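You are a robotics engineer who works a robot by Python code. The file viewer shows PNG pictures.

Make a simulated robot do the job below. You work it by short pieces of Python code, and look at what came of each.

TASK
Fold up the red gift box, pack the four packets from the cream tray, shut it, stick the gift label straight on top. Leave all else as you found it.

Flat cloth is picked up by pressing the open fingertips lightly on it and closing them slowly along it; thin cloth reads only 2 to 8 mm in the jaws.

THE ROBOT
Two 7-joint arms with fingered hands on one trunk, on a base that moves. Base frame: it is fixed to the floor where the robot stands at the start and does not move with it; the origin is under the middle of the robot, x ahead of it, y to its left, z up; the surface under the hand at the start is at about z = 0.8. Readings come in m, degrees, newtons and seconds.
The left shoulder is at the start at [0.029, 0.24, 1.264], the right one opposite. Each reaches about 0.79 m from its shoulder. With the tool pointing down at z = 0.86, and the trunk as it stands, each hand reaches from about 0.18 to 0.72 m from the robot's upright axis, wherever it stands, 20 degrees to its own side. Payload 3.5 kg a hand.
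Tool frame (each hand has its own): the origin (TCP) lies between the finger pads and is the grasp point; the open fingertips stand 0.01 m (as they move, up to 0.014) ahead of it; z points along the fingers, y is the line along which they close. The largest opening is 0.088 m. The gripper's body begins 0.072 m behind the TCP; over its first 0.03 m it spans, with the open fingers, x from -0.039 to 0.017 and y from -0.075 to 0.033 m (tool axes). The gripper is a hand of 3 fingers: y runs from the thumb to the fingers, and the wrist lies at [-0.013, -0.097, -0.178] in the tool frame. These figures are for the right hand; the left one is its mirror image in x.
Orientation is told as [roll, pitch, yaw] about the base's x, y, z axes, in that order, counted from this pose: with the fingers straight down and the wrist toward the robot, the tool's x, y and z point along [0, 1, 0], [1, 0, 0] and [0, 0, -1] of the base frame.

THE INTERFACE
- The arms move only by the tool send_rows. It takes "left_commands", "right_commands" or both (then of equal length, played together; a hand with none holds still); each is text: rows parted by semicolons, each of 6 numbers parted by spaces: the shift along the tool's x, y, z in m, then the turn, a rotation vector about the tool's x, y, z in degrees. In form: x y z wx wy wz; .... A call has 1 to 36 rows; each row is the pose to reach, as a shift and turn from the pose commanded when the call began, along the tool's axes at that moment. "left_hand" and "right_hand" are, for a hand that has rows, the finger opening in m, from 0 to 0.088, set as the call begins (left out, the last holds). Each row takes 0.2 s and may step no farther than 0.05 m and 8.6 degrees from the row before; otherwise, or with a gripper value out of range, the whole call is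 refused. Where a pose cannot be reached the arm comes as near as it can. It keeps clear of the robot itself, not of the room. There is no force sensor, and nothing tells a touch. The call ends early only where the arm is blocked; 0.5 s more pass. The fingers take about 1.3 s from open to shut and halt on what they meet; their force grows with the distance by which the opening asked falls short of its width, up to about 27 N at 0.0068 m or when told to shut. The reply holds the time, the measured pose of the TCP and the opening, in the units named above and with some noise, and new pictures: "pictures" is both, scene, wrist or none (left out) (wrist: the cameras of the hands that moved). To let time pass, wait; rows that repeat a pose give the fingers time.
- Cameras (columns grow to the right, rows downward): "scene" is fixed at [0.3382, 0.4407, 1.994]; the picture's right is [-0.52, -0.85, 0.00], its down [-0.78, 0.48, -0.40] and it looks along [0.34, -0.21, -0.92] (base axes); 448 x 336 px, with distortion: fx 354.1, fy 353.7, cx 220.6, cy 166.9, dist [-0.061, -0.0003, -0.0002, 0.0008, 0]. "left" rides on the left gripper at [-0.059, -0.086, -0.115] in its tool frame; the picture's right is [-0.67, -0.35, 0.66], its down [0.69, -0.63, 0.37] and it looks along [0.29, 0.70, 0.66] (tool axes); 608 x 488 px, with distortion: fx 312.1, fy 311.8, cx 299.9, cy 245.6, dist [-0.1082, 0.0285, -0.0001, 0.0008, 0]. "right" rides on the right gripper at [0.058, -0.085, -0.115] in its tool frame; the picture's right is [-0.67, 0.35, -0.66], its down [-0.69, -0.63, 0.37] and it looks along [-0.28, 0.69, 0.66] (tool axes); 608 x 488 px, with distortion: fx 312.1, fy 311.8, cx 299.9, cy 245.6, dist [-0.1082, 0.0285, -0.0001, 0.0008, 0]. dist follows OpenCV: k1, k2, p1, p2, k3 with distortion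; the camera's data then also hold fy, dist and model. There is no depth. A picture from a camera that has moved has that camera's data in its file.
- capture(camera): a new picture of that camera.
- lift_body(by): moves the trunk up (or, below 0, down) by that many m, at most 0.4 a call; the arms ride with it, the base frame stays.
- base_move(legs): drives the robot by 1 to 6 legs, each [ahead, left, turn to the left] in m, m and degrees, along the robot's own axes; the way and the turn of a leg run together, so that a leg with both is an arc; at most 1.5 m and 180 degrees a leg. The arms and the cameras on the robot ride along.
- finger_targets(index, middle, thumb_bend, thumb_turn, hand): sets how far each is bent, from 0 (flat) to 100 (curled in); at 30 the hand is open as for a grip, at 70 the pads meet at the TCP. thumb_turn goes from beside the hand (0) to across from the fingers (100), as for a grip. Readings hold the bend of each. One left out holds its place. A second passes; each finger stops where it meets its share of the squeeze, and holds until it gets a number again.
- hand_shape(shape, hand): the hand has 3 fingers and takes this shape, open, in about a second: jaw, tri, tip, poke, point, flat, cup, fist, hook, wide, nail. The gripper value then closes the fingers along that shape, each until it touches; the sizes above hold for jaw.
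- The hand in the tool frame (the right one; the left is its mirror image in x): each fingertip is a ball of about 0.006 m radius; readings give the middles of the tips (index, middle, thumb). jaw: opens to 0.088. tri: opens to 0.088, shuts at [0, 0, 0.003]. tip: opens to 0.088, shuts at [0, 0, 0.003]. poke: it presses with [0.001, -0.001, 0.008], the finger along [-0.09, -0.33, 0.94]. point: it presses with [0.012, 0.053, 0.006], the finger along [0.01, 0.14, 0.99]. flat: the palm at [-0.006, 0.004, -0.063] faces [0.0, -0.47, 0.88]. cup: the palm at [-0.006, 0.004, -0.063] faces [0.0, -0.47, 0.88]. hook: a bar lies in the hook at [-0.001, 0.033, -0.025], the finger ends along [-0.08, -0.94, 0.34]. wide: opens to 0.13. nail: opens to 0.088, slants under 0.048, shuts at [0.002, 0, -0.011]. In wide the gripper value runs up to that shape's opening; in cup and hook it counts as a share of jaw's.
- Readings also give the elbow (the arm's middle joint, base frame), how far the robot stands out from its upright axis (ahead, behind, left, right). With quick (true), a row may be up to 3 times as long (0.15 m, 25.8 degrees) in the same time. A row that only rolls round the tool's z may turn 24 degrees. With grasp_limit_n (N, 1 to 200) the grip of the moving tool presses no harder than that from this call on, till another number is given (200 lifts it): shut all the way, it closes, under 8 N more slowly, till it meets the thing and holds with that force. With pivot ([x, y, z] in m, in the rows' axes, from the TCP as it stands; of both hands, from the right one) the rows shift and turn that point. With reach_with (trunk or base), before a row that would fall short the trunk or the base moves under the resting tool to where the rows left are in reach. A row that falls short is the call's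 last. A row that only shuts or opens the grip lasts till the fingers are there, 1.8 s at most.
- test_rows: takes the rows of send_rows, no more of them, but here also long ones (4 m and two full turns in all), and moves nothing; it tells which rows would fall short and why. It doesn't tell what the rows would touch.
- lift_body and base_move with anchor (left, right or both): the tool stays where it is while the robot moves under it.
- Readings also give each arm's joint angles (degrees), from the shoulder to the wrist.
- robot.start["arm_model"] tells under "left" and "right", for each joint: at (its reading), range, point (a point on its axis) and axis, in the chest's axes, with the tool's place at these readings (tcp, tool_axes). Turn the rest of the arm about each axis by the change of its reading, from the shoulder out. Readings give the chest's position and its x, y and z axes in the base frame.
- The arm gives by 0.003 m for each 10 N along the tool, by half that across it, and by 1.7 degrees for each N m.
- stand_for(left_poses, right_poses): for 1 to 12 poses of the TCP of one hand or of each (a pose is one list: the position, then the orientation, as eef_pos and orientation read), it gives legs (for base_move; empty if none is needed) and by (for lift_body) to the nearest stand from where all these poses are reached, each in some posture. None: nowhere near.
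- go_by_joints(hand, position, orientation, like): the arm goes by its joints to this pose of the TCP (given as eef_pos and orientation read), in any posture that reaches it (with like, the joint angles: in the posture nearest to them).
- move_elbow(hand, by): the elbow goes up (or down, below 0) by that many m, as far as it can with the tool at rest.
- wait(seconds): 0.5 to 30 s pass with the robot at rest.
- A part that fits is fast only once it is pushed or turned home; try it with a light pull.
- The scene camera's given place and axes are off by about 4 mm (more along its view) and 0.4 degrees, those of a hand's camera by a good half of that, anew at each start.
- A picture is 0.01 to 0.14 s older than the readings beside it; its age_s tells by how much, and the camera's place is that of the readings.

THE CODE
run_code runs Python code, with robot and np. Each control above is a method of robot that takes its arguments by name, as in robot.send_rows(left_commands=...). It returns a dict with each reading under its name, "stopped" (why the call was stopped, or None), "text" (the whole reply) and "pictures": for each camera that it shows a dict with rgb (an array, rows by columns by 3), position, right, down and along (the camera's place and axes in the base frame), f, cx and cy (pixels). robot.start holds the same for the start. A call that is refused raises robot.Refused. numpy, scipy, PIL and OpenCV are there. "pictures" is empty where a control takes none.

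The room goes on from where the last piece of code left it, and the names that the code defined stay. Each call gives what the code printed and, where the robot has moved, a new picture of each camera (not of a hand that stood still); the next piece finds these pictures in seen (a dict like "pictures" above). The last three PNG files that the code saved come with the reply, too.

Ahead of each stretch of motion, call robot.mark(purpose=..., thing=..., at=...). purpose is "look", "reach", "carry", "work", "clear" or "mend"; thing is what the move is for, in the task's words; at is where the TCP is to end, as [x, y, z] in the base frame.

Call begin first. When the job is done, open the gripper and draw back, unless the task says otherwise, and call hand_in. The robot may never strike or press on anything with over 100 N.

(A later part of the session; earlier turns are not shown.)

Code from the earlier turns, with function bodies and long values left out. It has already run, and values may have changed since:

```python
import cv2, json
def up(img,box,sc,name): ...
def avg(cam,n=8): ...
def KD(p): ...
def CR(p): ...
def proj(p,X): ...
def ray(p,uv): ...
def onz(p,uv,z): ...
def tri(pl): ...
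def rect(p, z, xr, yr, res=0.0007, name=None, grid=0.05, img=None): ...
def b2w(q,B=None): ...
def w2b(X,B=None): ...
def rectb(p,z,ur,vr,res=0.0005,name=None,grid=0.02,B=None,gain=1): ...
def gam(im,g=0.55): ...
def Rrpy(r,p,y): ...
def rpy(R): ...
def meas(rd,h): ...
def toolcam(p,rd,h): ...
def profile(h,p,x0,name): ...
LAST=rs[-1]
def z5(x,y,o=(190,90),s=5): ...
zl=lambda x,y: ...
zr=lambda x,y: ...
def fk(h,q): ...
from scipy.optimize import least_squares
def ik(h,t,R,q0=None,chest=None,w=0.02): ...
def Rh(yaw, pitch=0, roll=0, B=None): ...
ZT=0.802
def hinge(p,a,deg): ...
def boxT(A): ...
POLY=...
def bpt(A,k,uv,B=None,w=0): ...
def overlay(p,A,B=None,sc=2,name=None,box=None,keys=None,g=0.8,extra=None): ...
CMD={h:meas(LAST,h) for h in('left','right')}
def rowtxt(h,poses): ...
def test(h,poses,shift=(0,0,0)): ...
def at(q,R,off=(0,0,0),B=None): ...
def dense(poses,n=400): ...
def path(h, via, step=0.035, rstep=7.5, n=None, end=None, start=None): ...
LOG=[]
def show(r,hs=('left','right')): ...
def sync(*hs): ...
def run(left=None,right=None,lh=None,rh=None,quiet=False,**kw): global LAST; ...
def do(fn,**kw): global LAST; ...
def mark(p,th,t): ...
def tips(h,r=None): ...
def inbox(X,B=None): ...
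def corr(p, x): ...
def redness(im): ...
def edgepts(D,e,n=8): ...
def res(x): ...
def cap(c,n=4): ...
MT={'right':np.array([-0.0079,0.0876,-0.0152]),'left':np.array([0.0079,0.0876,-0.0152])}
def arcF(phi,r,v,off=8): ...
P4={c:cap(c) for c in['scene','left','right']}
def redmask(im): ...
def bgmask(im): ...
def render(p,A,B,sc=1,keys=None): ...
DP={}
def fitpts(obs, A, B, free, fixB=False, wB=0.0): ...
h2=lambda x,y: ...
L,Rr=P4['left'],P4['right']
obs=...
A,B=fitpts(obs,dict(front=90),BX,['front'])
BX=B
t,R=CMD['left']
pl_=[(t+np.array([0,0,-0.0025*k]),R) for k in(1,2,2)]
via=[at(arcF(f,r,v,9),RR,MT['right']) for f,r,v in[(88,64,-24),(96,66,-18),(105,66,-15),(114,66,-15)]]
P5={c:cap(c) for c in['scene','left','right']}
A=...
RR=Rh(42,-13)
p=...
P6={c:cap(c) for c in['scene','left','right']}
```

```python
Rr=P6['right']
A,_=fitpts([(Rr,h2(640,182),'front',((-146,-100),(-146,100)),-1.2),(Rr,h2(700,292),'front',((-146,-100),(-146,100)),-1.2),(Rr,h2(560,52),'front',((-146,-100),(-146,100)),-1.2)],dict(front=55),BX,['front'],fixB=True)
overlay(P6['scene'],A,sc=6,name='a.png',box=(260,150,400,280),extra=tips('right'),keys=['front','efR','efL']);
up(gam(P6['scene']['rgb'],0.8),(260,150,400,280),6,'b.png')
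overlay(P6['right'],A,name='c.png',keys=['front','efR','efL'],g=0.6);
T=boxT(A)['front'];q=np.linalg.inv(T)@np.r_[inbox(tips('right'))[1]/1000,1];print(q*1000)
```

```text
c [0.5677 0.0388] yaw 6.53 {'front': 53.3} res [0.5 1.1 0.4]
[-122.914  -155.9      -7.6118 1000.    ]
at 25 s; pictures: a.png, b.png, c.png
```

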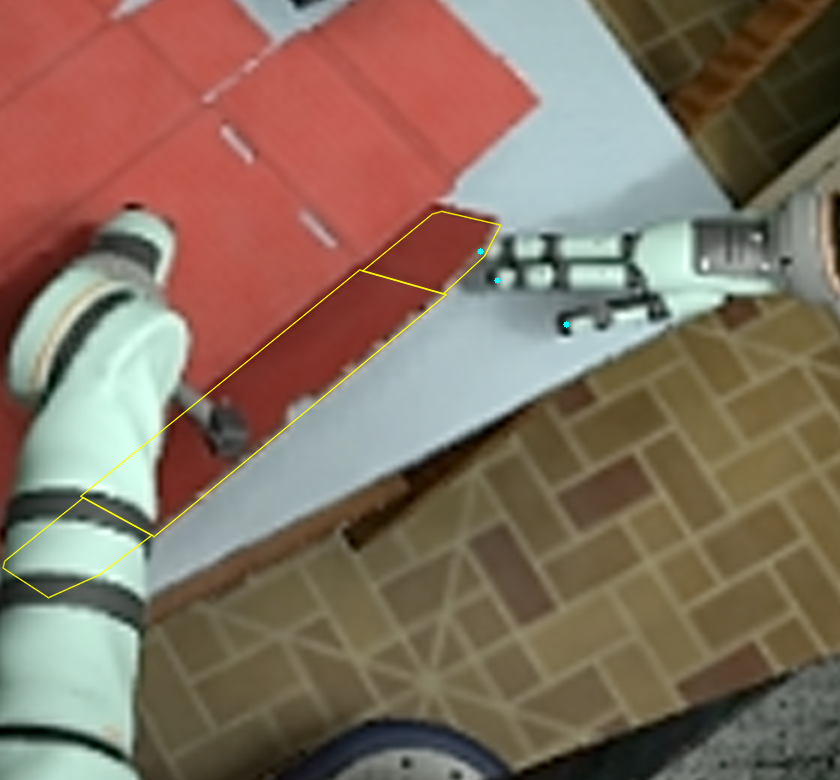

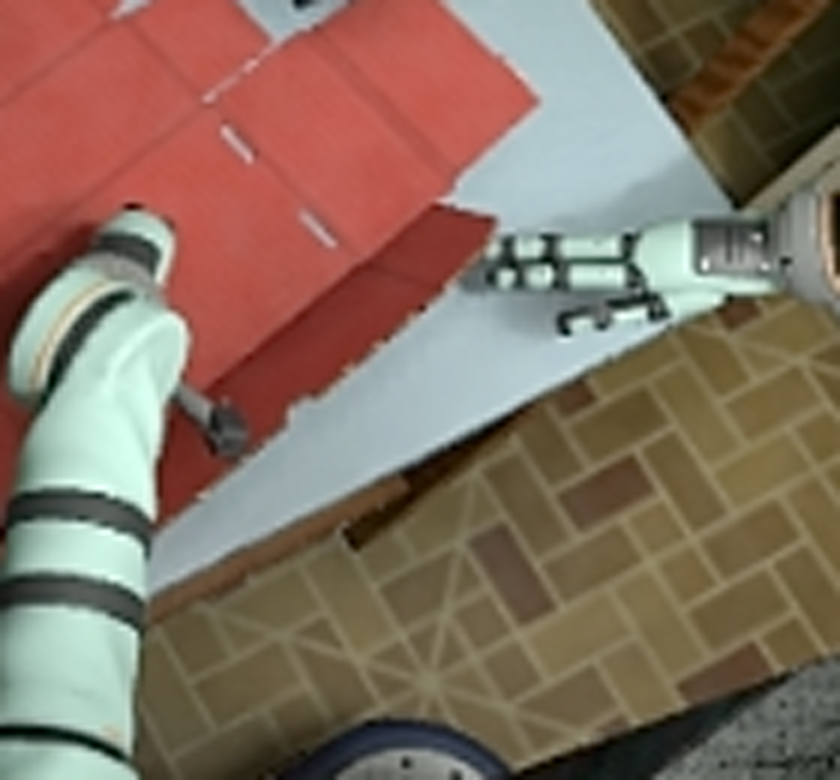

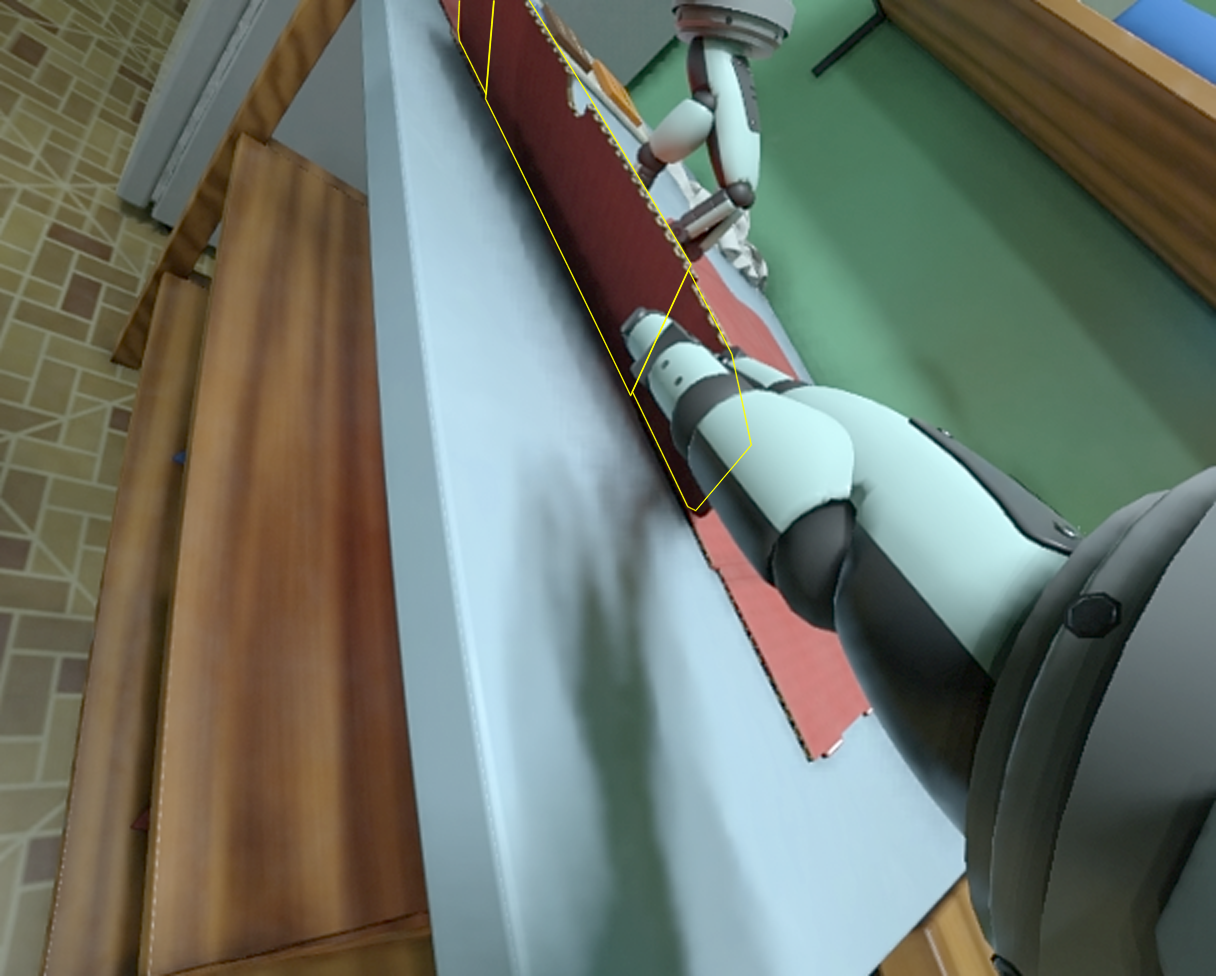

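```python
RL=CMD['left'][1]
MT['right']=np.array([-0.0088,0.088,-0.015])
pl_=path('left',[at((6,22,18),RL),at((30,22,22),RL),at((46,22,17),RL),at((47,22,3.5),RL)],step=0.015,end=0.004)
pr_=path('right',[at((-124,-150,26),RR,MT['right']),at((-134,-90,20),RR,MT['right']),at((-130,-30,20),RR,MT['right'])],step=0.025,end=0.01)
print(len(pl_),len(pr_),test('left',pl_),test('right',pr_))
mark('reach','red gift box',pr_[-1][0])
run(left=pl_,right=pr_);print(inbox(tips('left')),inbox(tips('right')))
P7={c:cap(c) for c in['scene','left','right']}
overlay(P7['left'],dict(front=45),name='a.png',keys=['base','front','efR','efL','outR','inR']);overlay(P7['right'],dict(front=45),name='b.png',keys=['front','efR','efL'],g=0.6);
```

```text
6 7 ['every row is in reach'] ['every row is in reach']
{"left joints allow a turn about the tool's z of": [20.0, -100.0], "right joints allow a turn about the tool's z of": [30.0, -320.0]}
left pos [0.6106 0.067  0.8124] box [45.8 23.2 10.4] rpy [0.0, 0.0, -49.8] err mm [-1.3  1.   6.9] deg [ 0.   0.  -0.1] gap 0.0032 bend [70.0, 70.0, 68.0, 100.0]
   tips [[-4.5, 7.2, 2.6], [8.5, 7.0, 3.2], [0.2, -8.4, 2.1]] q [46.7, 14.0, -43.9, 51.8, 68.1, -50.8, -8.7]
right pos [ 0.3818 -0.0623  0.7866] box [-196.2  -79.3  -15.4] rpy [-0.1, -13.2, 48.8] err mm [ 1.  -0.6 -1. ] deg [ 0.1 -0.2  0.2] gap 0.0804 bend [1.0, 0.0, 70.0, 0.0]
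   tips [[9.8, 80.5, -20.4], [-8.8, 87.3, -12.5], [34.3, 47.7, -40.5]] q [-8.4, 19.2, -26.6, 106.6, 49.7, -50.1, -19.1]
[[46.1 14.7  7.8]
 [56.8 22.1  7.2]
 [41.3 30.3  8.3]] [[-148.3  -22.4   22.8]
 [-129.5  -30.5   16.7]
 [-191.8  -28.8   34.9]]
at 28 s; pictures: scene, right, left, a.png, b.png
```

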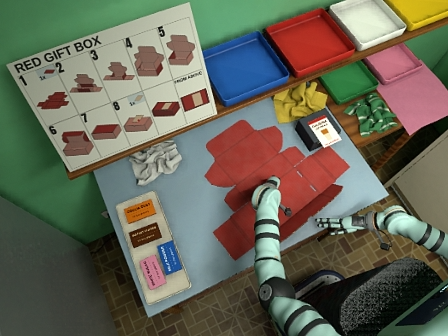

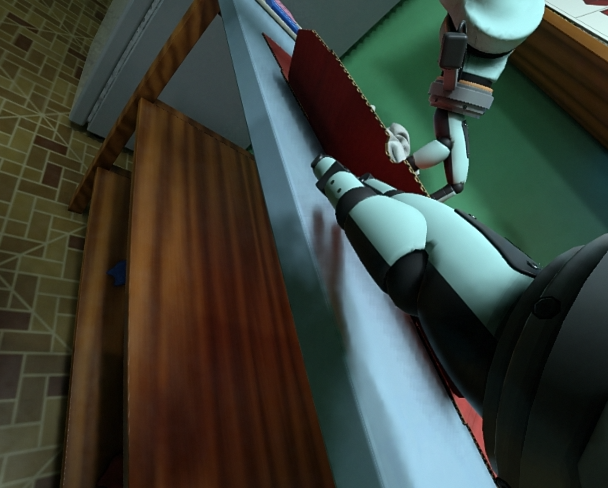

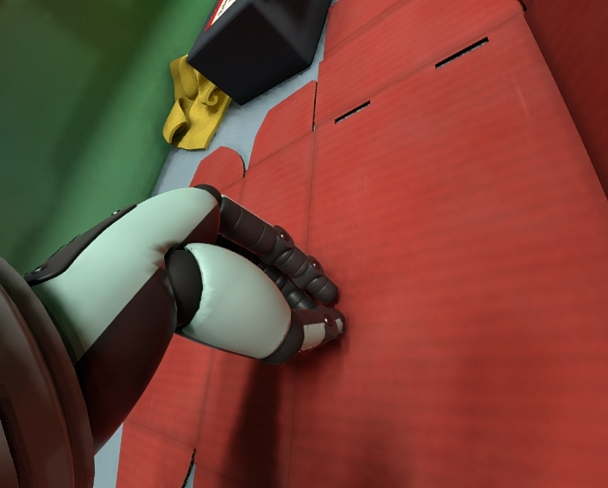

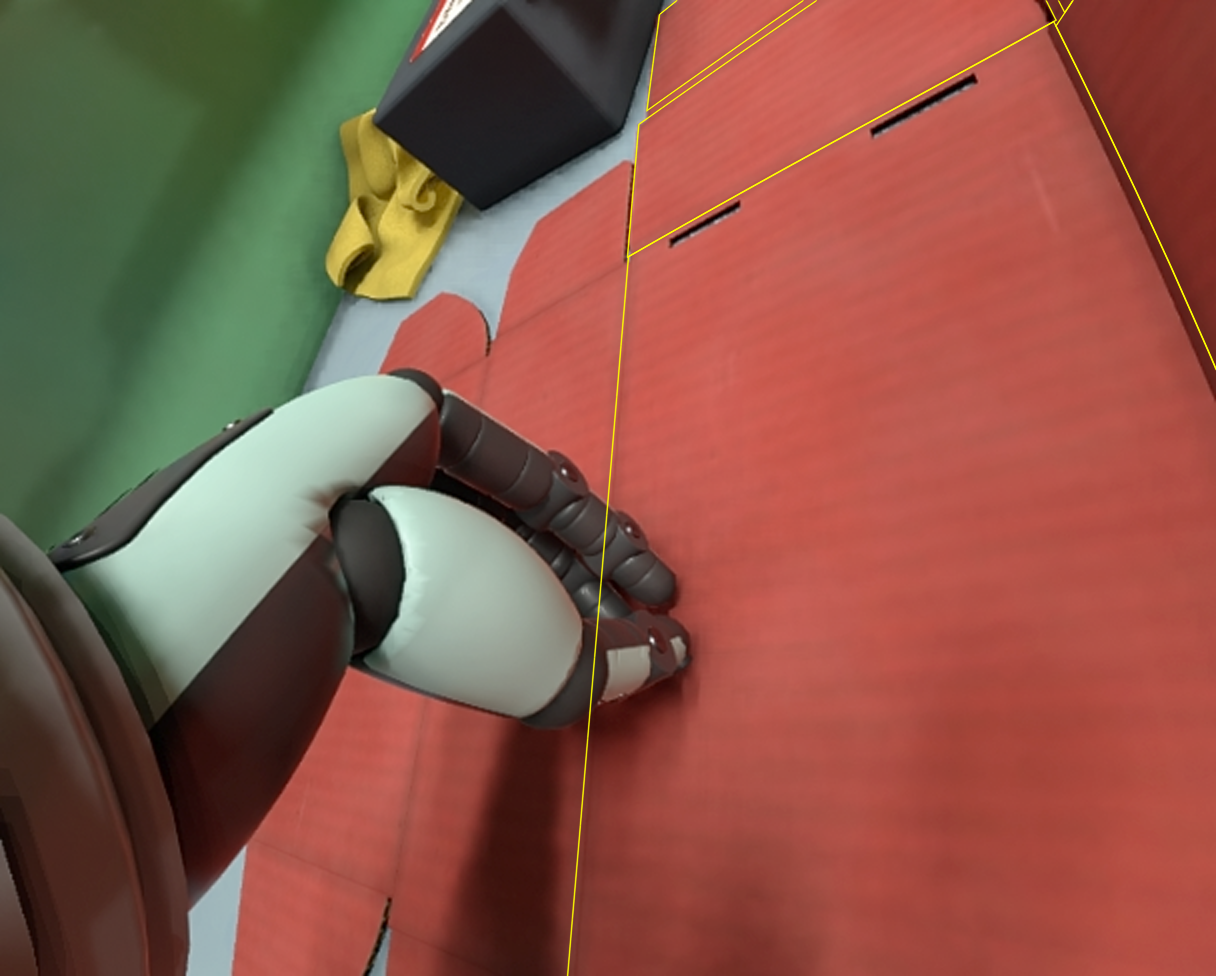

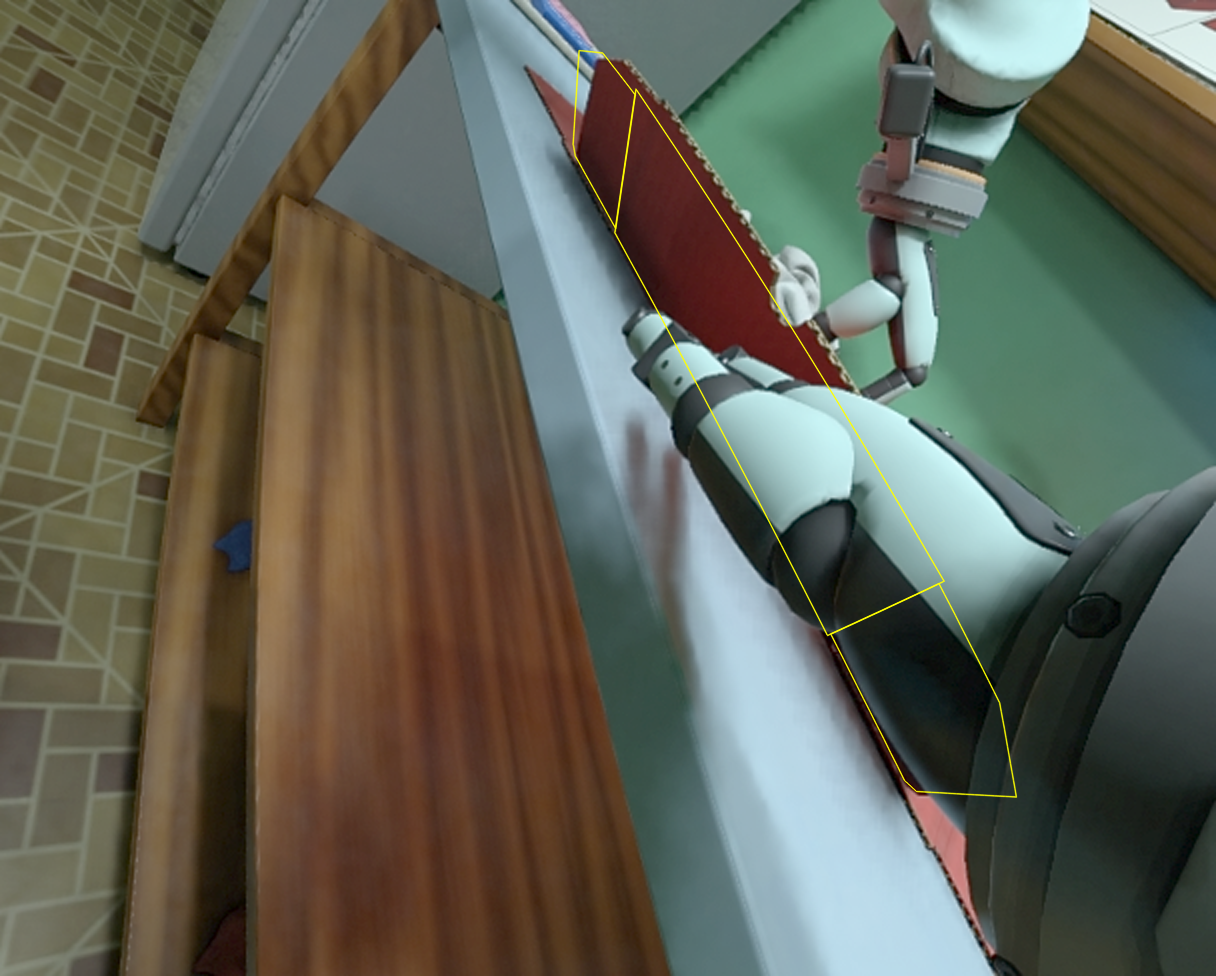

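```python
Rr=P7['right']
A,_=fitpts([(Rr,h2(680,122),'front',((-146,-100),(-146,100)),-1.2),(Rr,h2(842,368),'front',((-146,-100),(-146,100)),-1.2)],dict(front=55),BX,['front'],fixB=True)
MT['right']=np.array([-0.0088,0.090,-0.018])
via=[at(arcF(f,r,-30,8),RR,MT['right']) for f,r in[(45,60),(60,60),(75,61),(90,62),(105,63),(120,63),(135,63),(148,63)]]
p=path('right',via,step=0.012,end=0.004);print(len(p),test('right',p))
mark('work','red gift box',p[-1][0])
run(right=p);print(inbox(tips('right')))
P8={c:cap(c) for c in['left','right']}
overlay(P8['left'],dict(front=145),name='a.png',keys=['base','front','efR','efL','outR','inR']);
via=[at(arcF(f,r,v,8),RR,MT['right']) for f,r,v in[(125,62,-30),(100,60,-40),(75,58,-70)]]+[at((-112,-158,42),RR,MT['right'])]
p=path('right',via,step=0.02,end=0.01);print(len(p),test('right',p))
mark('reach','red gift box',p[-1][0])
run(right=p);print(inbox(tips('right')))
P9={c:cap(c) for c in['scene','left','right']}
overlay(P9['left'],dict(front=90),name='b.png',keys=['base','front','efR','efL','outR','inR']);overlay(P9['right'],dict(front=90),name='c.png',keys=['front','efR','efL'],g=0.6);
```

```text
c [0.5677 0.0388] yaw 6.53 {'front': 52.5} res [0.2 0.2]
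12 ['every row is in reach']
{"right joints allow a turn about the tool's z of": [40.0, -320.0]}
right pos [ 0.4927 -0.0495  0.809 ] box [-84.6 -79.2   7. ] rpy [-0.4, -14.1, 49.3] err mm [1.7 0.5 5.1] deg [ 0.6 -1.   0.7] gap 0.0804 bend [1.0, 0.0, 70.0, 0.0]
   tips [[9.8, 80.5, -20.4], [-8.6, 92.5, -21.5], [34.3, 47.7, -40.5]] q [10.2, 16.5, -24.1, 91.6, 56.7, -53.2, -18.5]
[[-37.6 -22.2  46.3]
 [-16.8 -28.   50.4]
 [-81.3 -29.   57.7]]
10 ['every row is in reach']
{"right joints allow a turn about the tool's z of": [60.0, -310.0]}
right pos [ 0.4135 -0.1847  0.8074] box [-178.6 -204.5    5.4] rpy [0.0, -13.2, 48.8] err mm [1.1 3.1 1.2] deg [ 0.2 -0.1  0.3] gap 0.0804 bend [1.0, 2.0, 70.0, 0.0]
   tips [[9.8, 80.5, -20.4], [-8.6, 85.8, -11.3], [34.3, 47.7, -40.5]] q [-6.1, 35.9, -17.4, 104.2, 76.6, -49.4, -31.3]
[[-130.7 -147.6   43.6]
 [-112.9 -156.4   36. ]
 [-174.2 -154.1   55.7]]
at 34 s; pictures: scene, right, a.png, b.png, c.png
```

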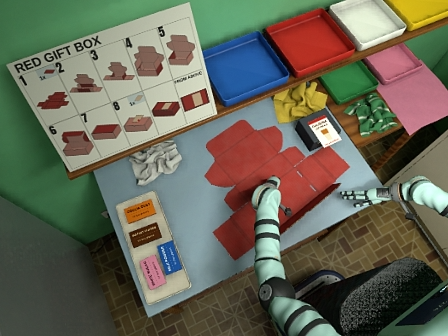

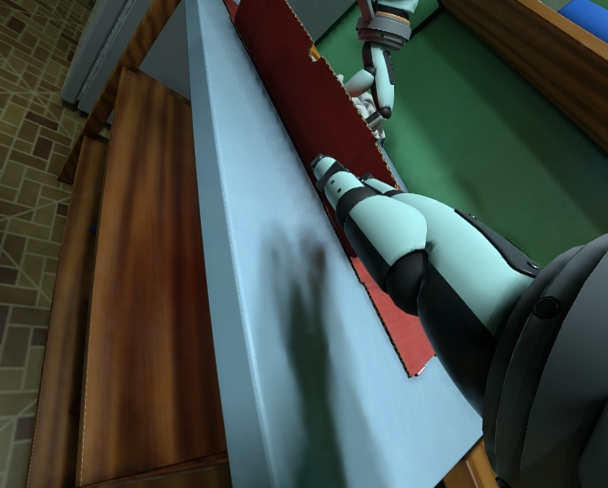

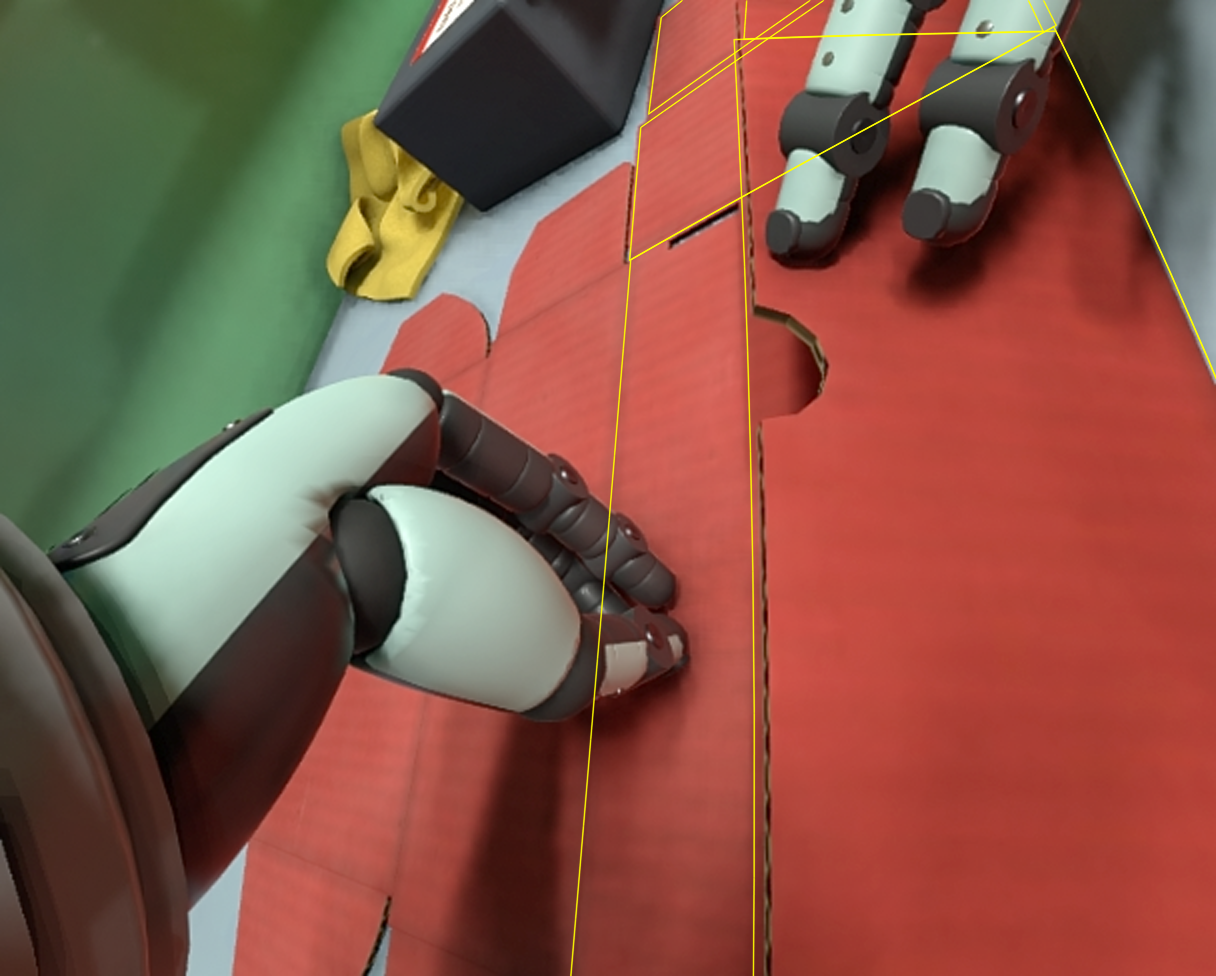

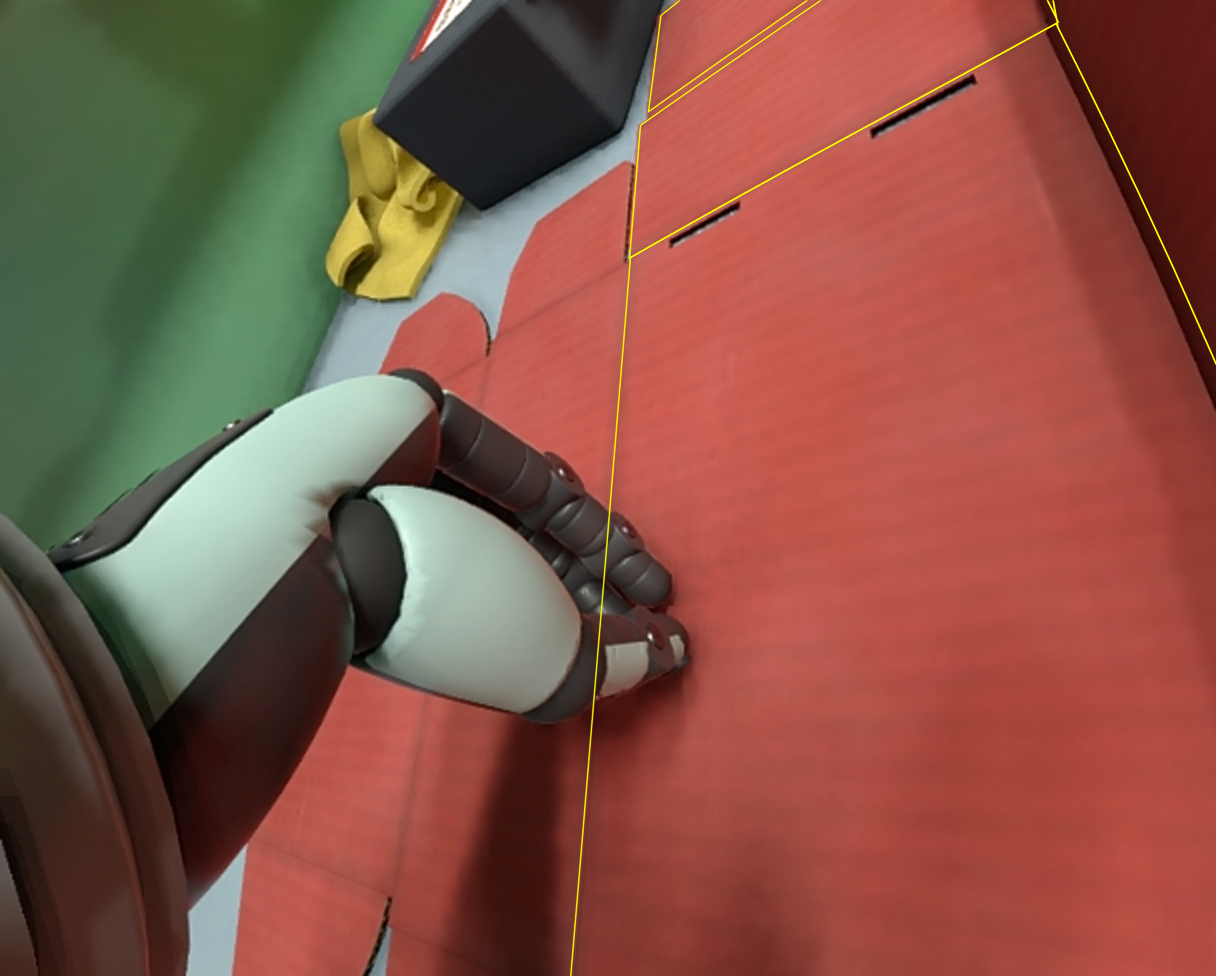

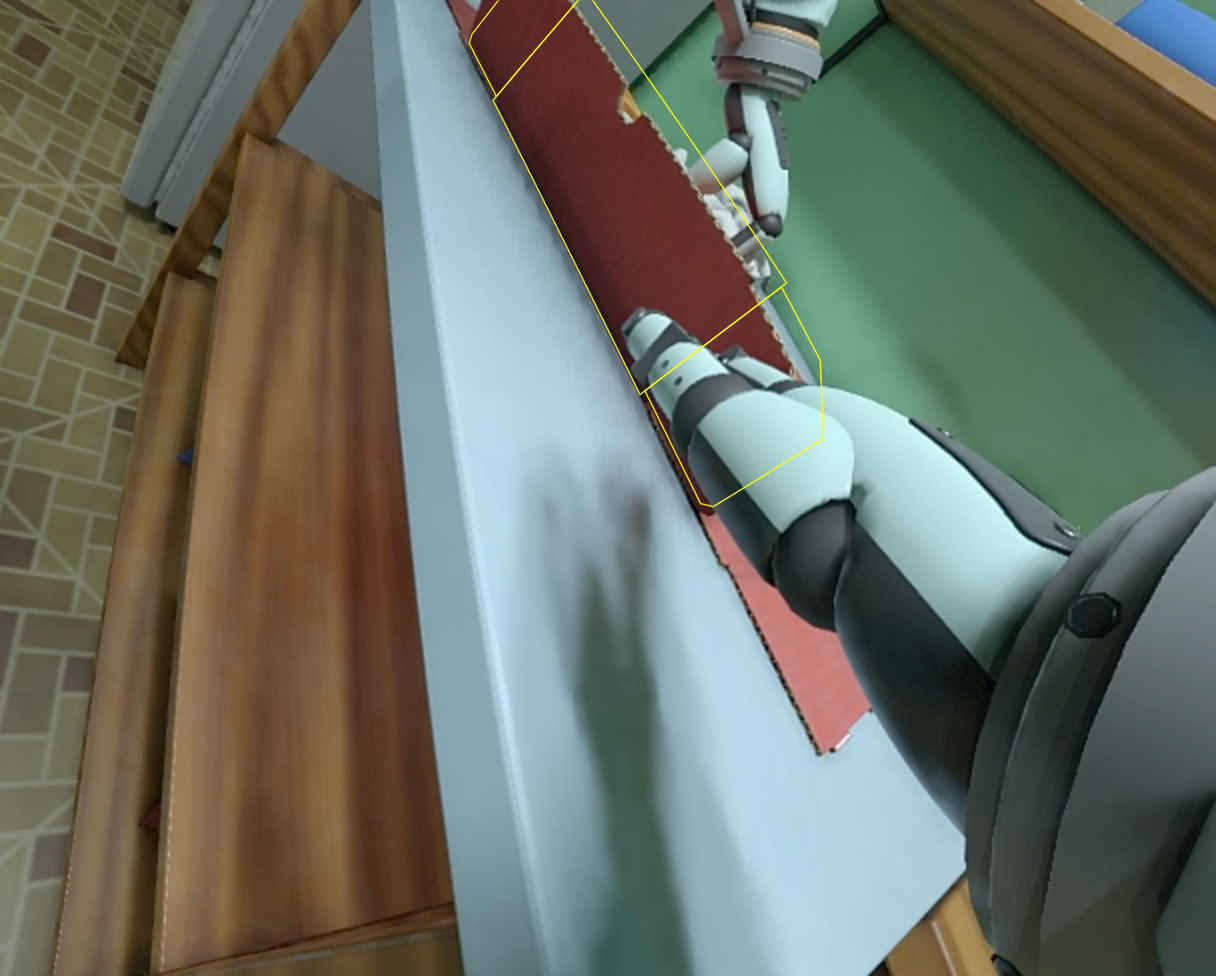

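```python
E=((-146,-100),(-146,100))
for pp,px,a0,w in[(P8['left'],[(748,250),(768,900)],140,-1.2),(P9['right'],[(660,140),(735,255),(600,42)],80,-1.2),(P5['left'],[(645,150),(585,970)],108,-1.2),(P7['right'],[(680,122),(842,368)],55,-1.2)]:
    A,_=fitpts([(pp,h2(*q),'front',E,w) for q in px],dict(front=a0),BX,['front'],fixB=True)
for r in LOG[-8:]: print(r['clock'])
overlay(P9['scene'],dict(front=78),sc=6,name='a.png',box=(220,150,400,280),extra=tips('right'),keys=['front','efR','efL']);
up(gam(P9['scene']['rgb'],0.8),(220,150,400,280),6,'b.png')
```

```text
c [0.5677 0.0388] yaw 6.53 {'front': 140.4} res [0.4 0.4]
c [0.5677 0.0388] yaw 6.53 {'front': 67.9} res [0.6 0.4 1.3]
c [0.5677 0.0388] yaw 6.53 {'front': 106.6} res [0.2 0.2]
c [0.5677 0.0388] yaw 6.53 {'front': 52.5} res [0.2 0.2]
15.3
18.8
19.9
22.0
24.9
27.6
30.5
33.7
at 34 s; pictures: a.png, b.png
```

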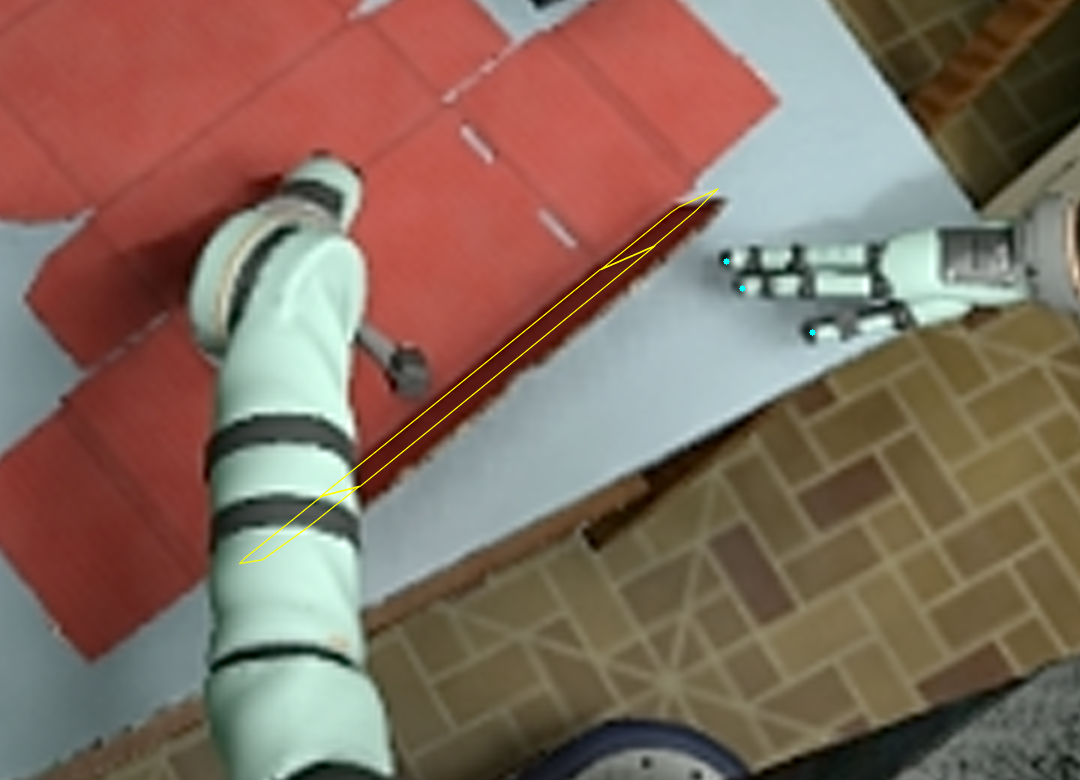

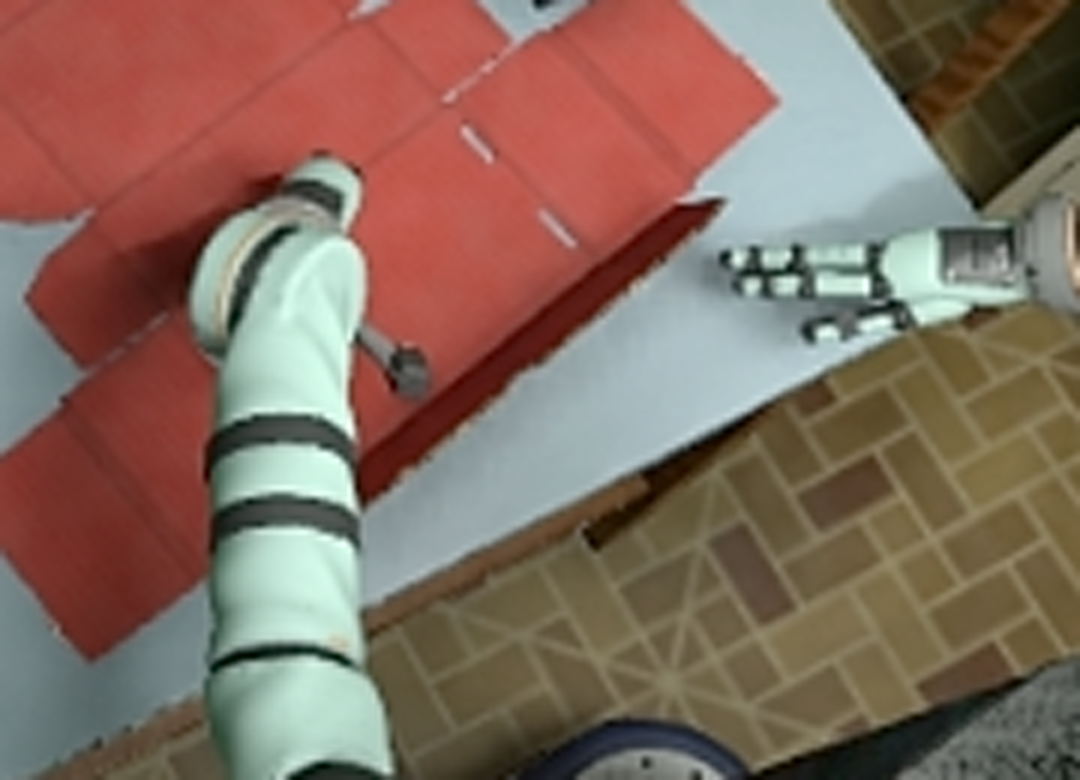

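```python
MT['right']=np.array([-0.0088,0.091,-0.019])
RR2=Rh(42,-4)
via=[at((-112,-90,42),RR,MT['right'])]+[at(arcF(f,r,v,8),Rh(42,pt),MT['right']) for f,r,v,pt in[(62,60,-45,-13),(78,61,-32,-13),(95,62,-30,-12),(112,62,-30,-10),(130,62,-30,-8),(148,62,-30,-6),(165,62,-30,-4),(178,62,-30,-4)]]+[at((-5,-30,2),RR2,MT['right'])]
p=path('right',via,step=0.014,end=0.004);print(len(p),test('right',p))
mark('work','red gift box',p[-1][0])
run(right=p+[p[-1]]*2);print(inbox(tips('right')))
P8={c:cap(c) for c in['left','right']}
overlay(P8['left'],dict(front=178),name='a.png',keys=['base','front','efR','efL','outR','inR']);
overlay(P8['right'],dict(front=178),name='b.png',keys=['front','efR','efL']);
```

```text
19 ['every row is in reach']
{"right joints allow a turn about the tool's z of": [40.0, -110.0]}
right pos [ 0.4988 -0.0511  0.7913] box [-78.7 -81.4 -10.7] rpy [-1.1, -8.9, 49.9] err mm [-1.5  1.7 12.6] deg [ 3.  -4.   1.2] gap 0.0 bend [0.0, 0.0, 70.0, 0.0]
   tips [[10.2, 81.3, -21.9], [-5.1, 98.5, -32.3], [34.3, 47.7, -40.5]] q [13.2, 13.9, -23.6, 86.3, 54.2, -57.5, -17.2]
[[-30.  -20.9  23.3]
 [ -8.5 -21.3  36.5]
 [-73.  -27.8  36. ]]
at 38 s; pictures: scene, right, a.png, b.png
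```

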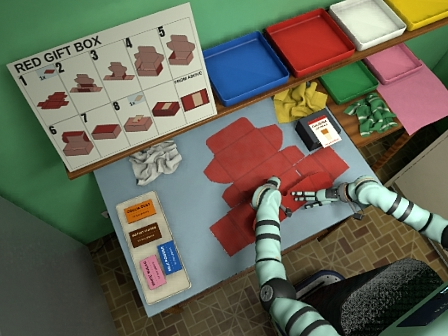

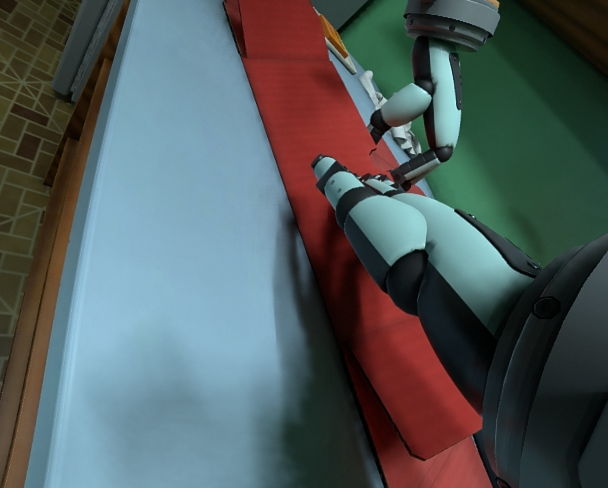

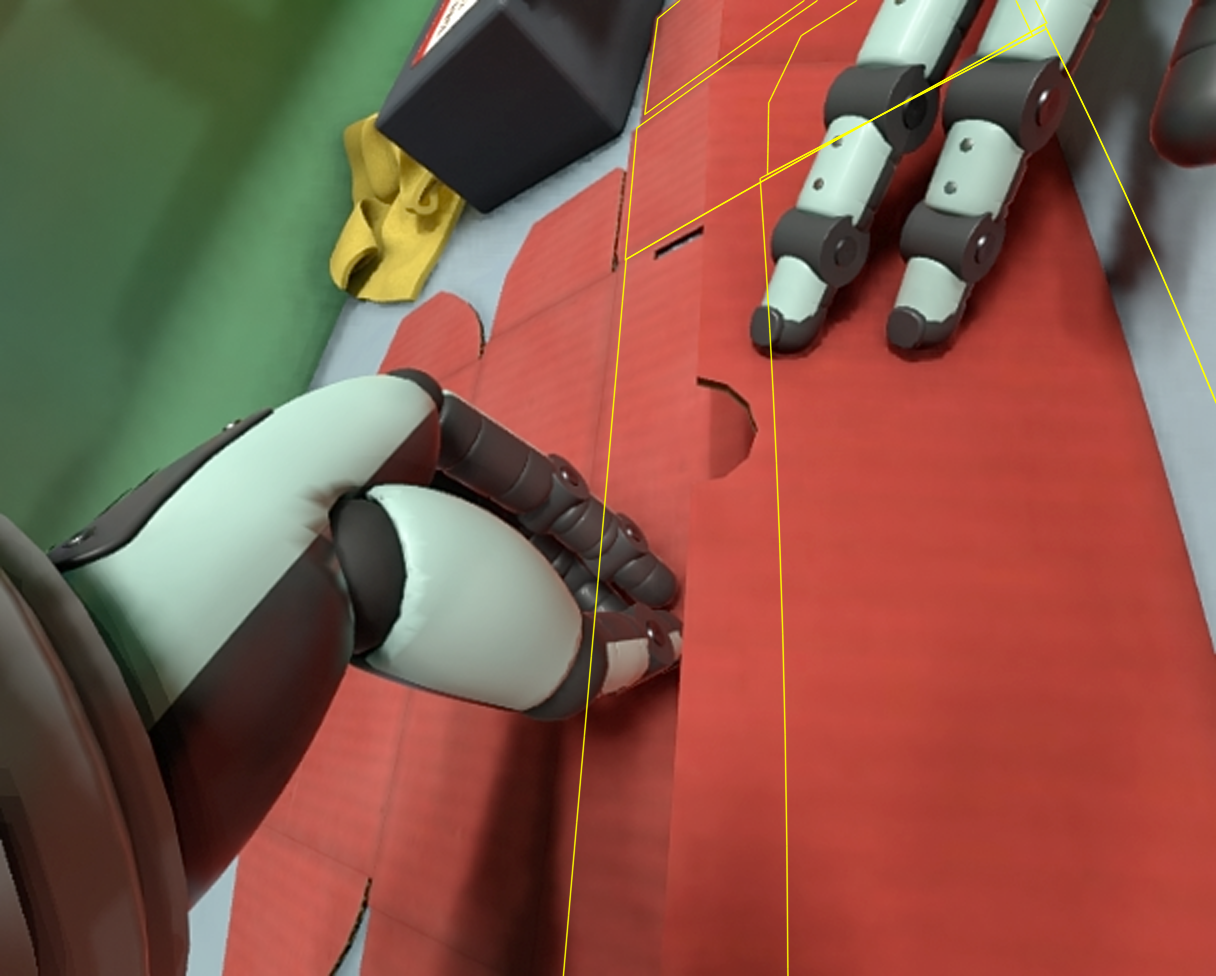

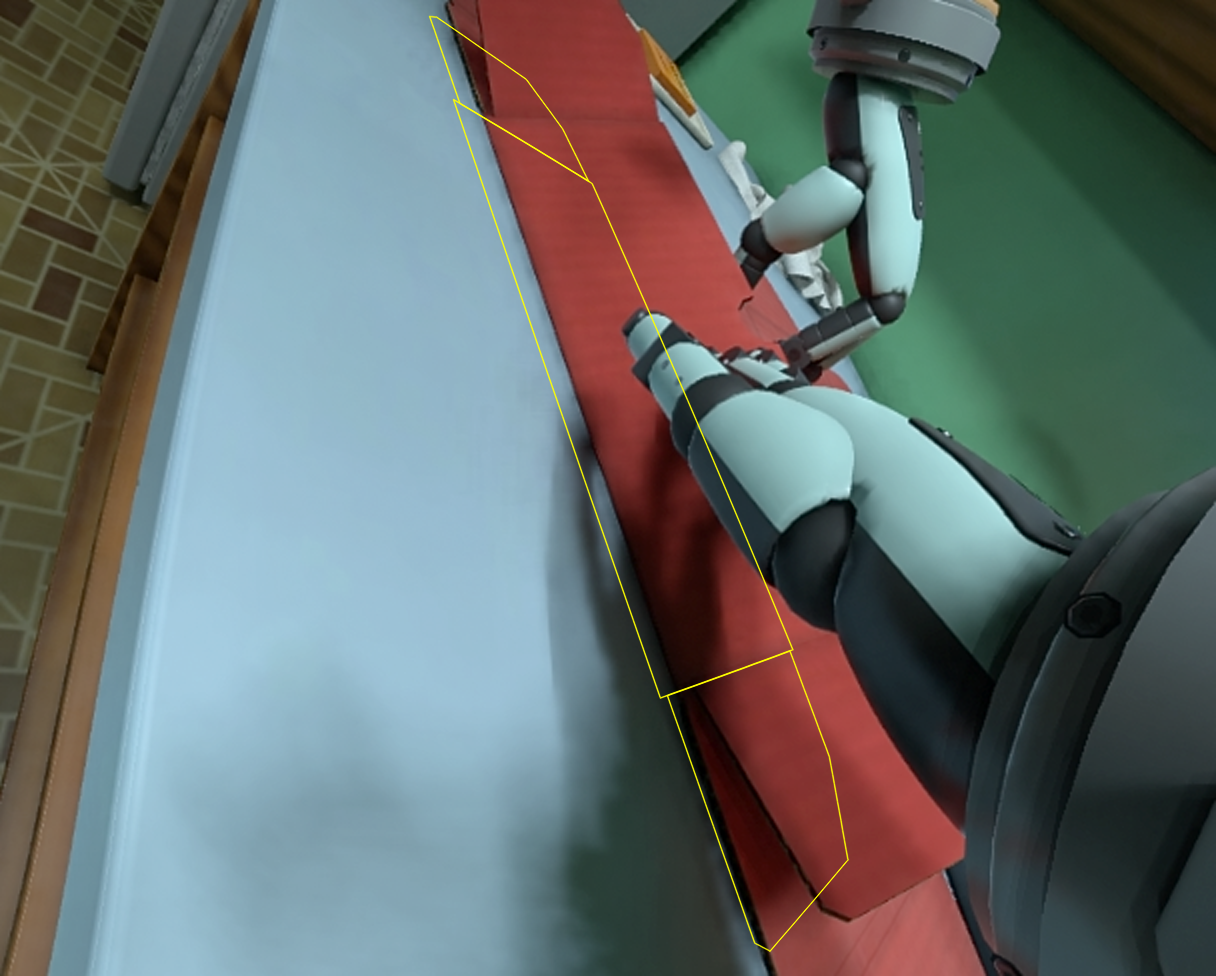

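```python
L,Rr=P8['left'],P8['right']
obs=[(L,h2(656,255),'base',(49,-107)),(L,h2(615,270),'base',(69,-111)),(L,h2(370,880),'ebL',(146,106)),(L,h2(620,168),'ebR',(73,-172)),
(L,h2(700,300),'front',E,-2.5),(L,h2(668,950),'front',E,-2.5),(L,h2(1140,400),'base',((-67.5,-100),(-67.5,100)),0),(Rr,h2(560,340),'base',((-67.5,-100),(-67.5,100)),0),(Rr,h2(700,190),'front',E,-2.5)]
obs.pop(2)
A,B=fitpts(obs,dict(front=150),BX,['front']);BX=B
print(inbox(tips('left')))
MT['right']=np.array([-0.0088,0.088,-0.015])
via=[at(arcF(f,r,v,8),RR,MT['right']) for f,r,v in[(140,58,-26),(115,58,-28),(90,58,-35)]]+[at((-115,-60,52),RR,MT['right'])]
p=path('right',via,step=0.02,end=0.01);print(len(p),test('right',p))
mark('clear','red gift box',p[-1][0])
run(right=p);print(inbox(tips('right')))
P9={c:cap(c) for c in['scene','left','right']}
overlay(P9['left'],dict(front=75),name='a.png',keys=['base','front','efR','efL','outR','inR']);overlay(P9['right'],dict(front=75),name='b.png',keys=['front','efR','efL'],g=0.6);
overlay(P9['scene'],dict(front=75),sc=6,name='c.png',box=(190,110,400,280));
```

```text
c [0.5759 0.0427] yaw 4.53 {'front': 146.4} res [0.4 0.8 0.4 0.1 1.1 1.2 2.2 0. ]
[[36.2 13.1  6.8]
 [47.  22.7  7.5]
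 [31.2 27.1  9. ]]
8 ['every row is in reach']
{"right joints allow a turn about the tool's z of": [40.0, -320.0]}
right pos [ 0.4072 -0.0802  0.8211] box [-177.8 -109.2   19.1] rpy [0.1, -13.6, 48.8] err mm [2.4 1.9 1.5] deg [ 0.5 -0.3  0.3] gap 0.0804 bend [0.0, 0.0, 70.0, 0.0]
   tips [[10.4, 80.9, -20.0], [-9.1, 89.6, -15.1], [34.3, 47.7, -40.5]] q [-5.4, 21.1, -22.7, 110.1, 55.0, -56.9, -15.7]
[[-132.1  -50.1   57.6]
 [-111.6  -57.4   54.8]
 [-175.4  -59.    69.7]]
at 40 s; pictures: scene, right, a.png, b.png, c.png
```

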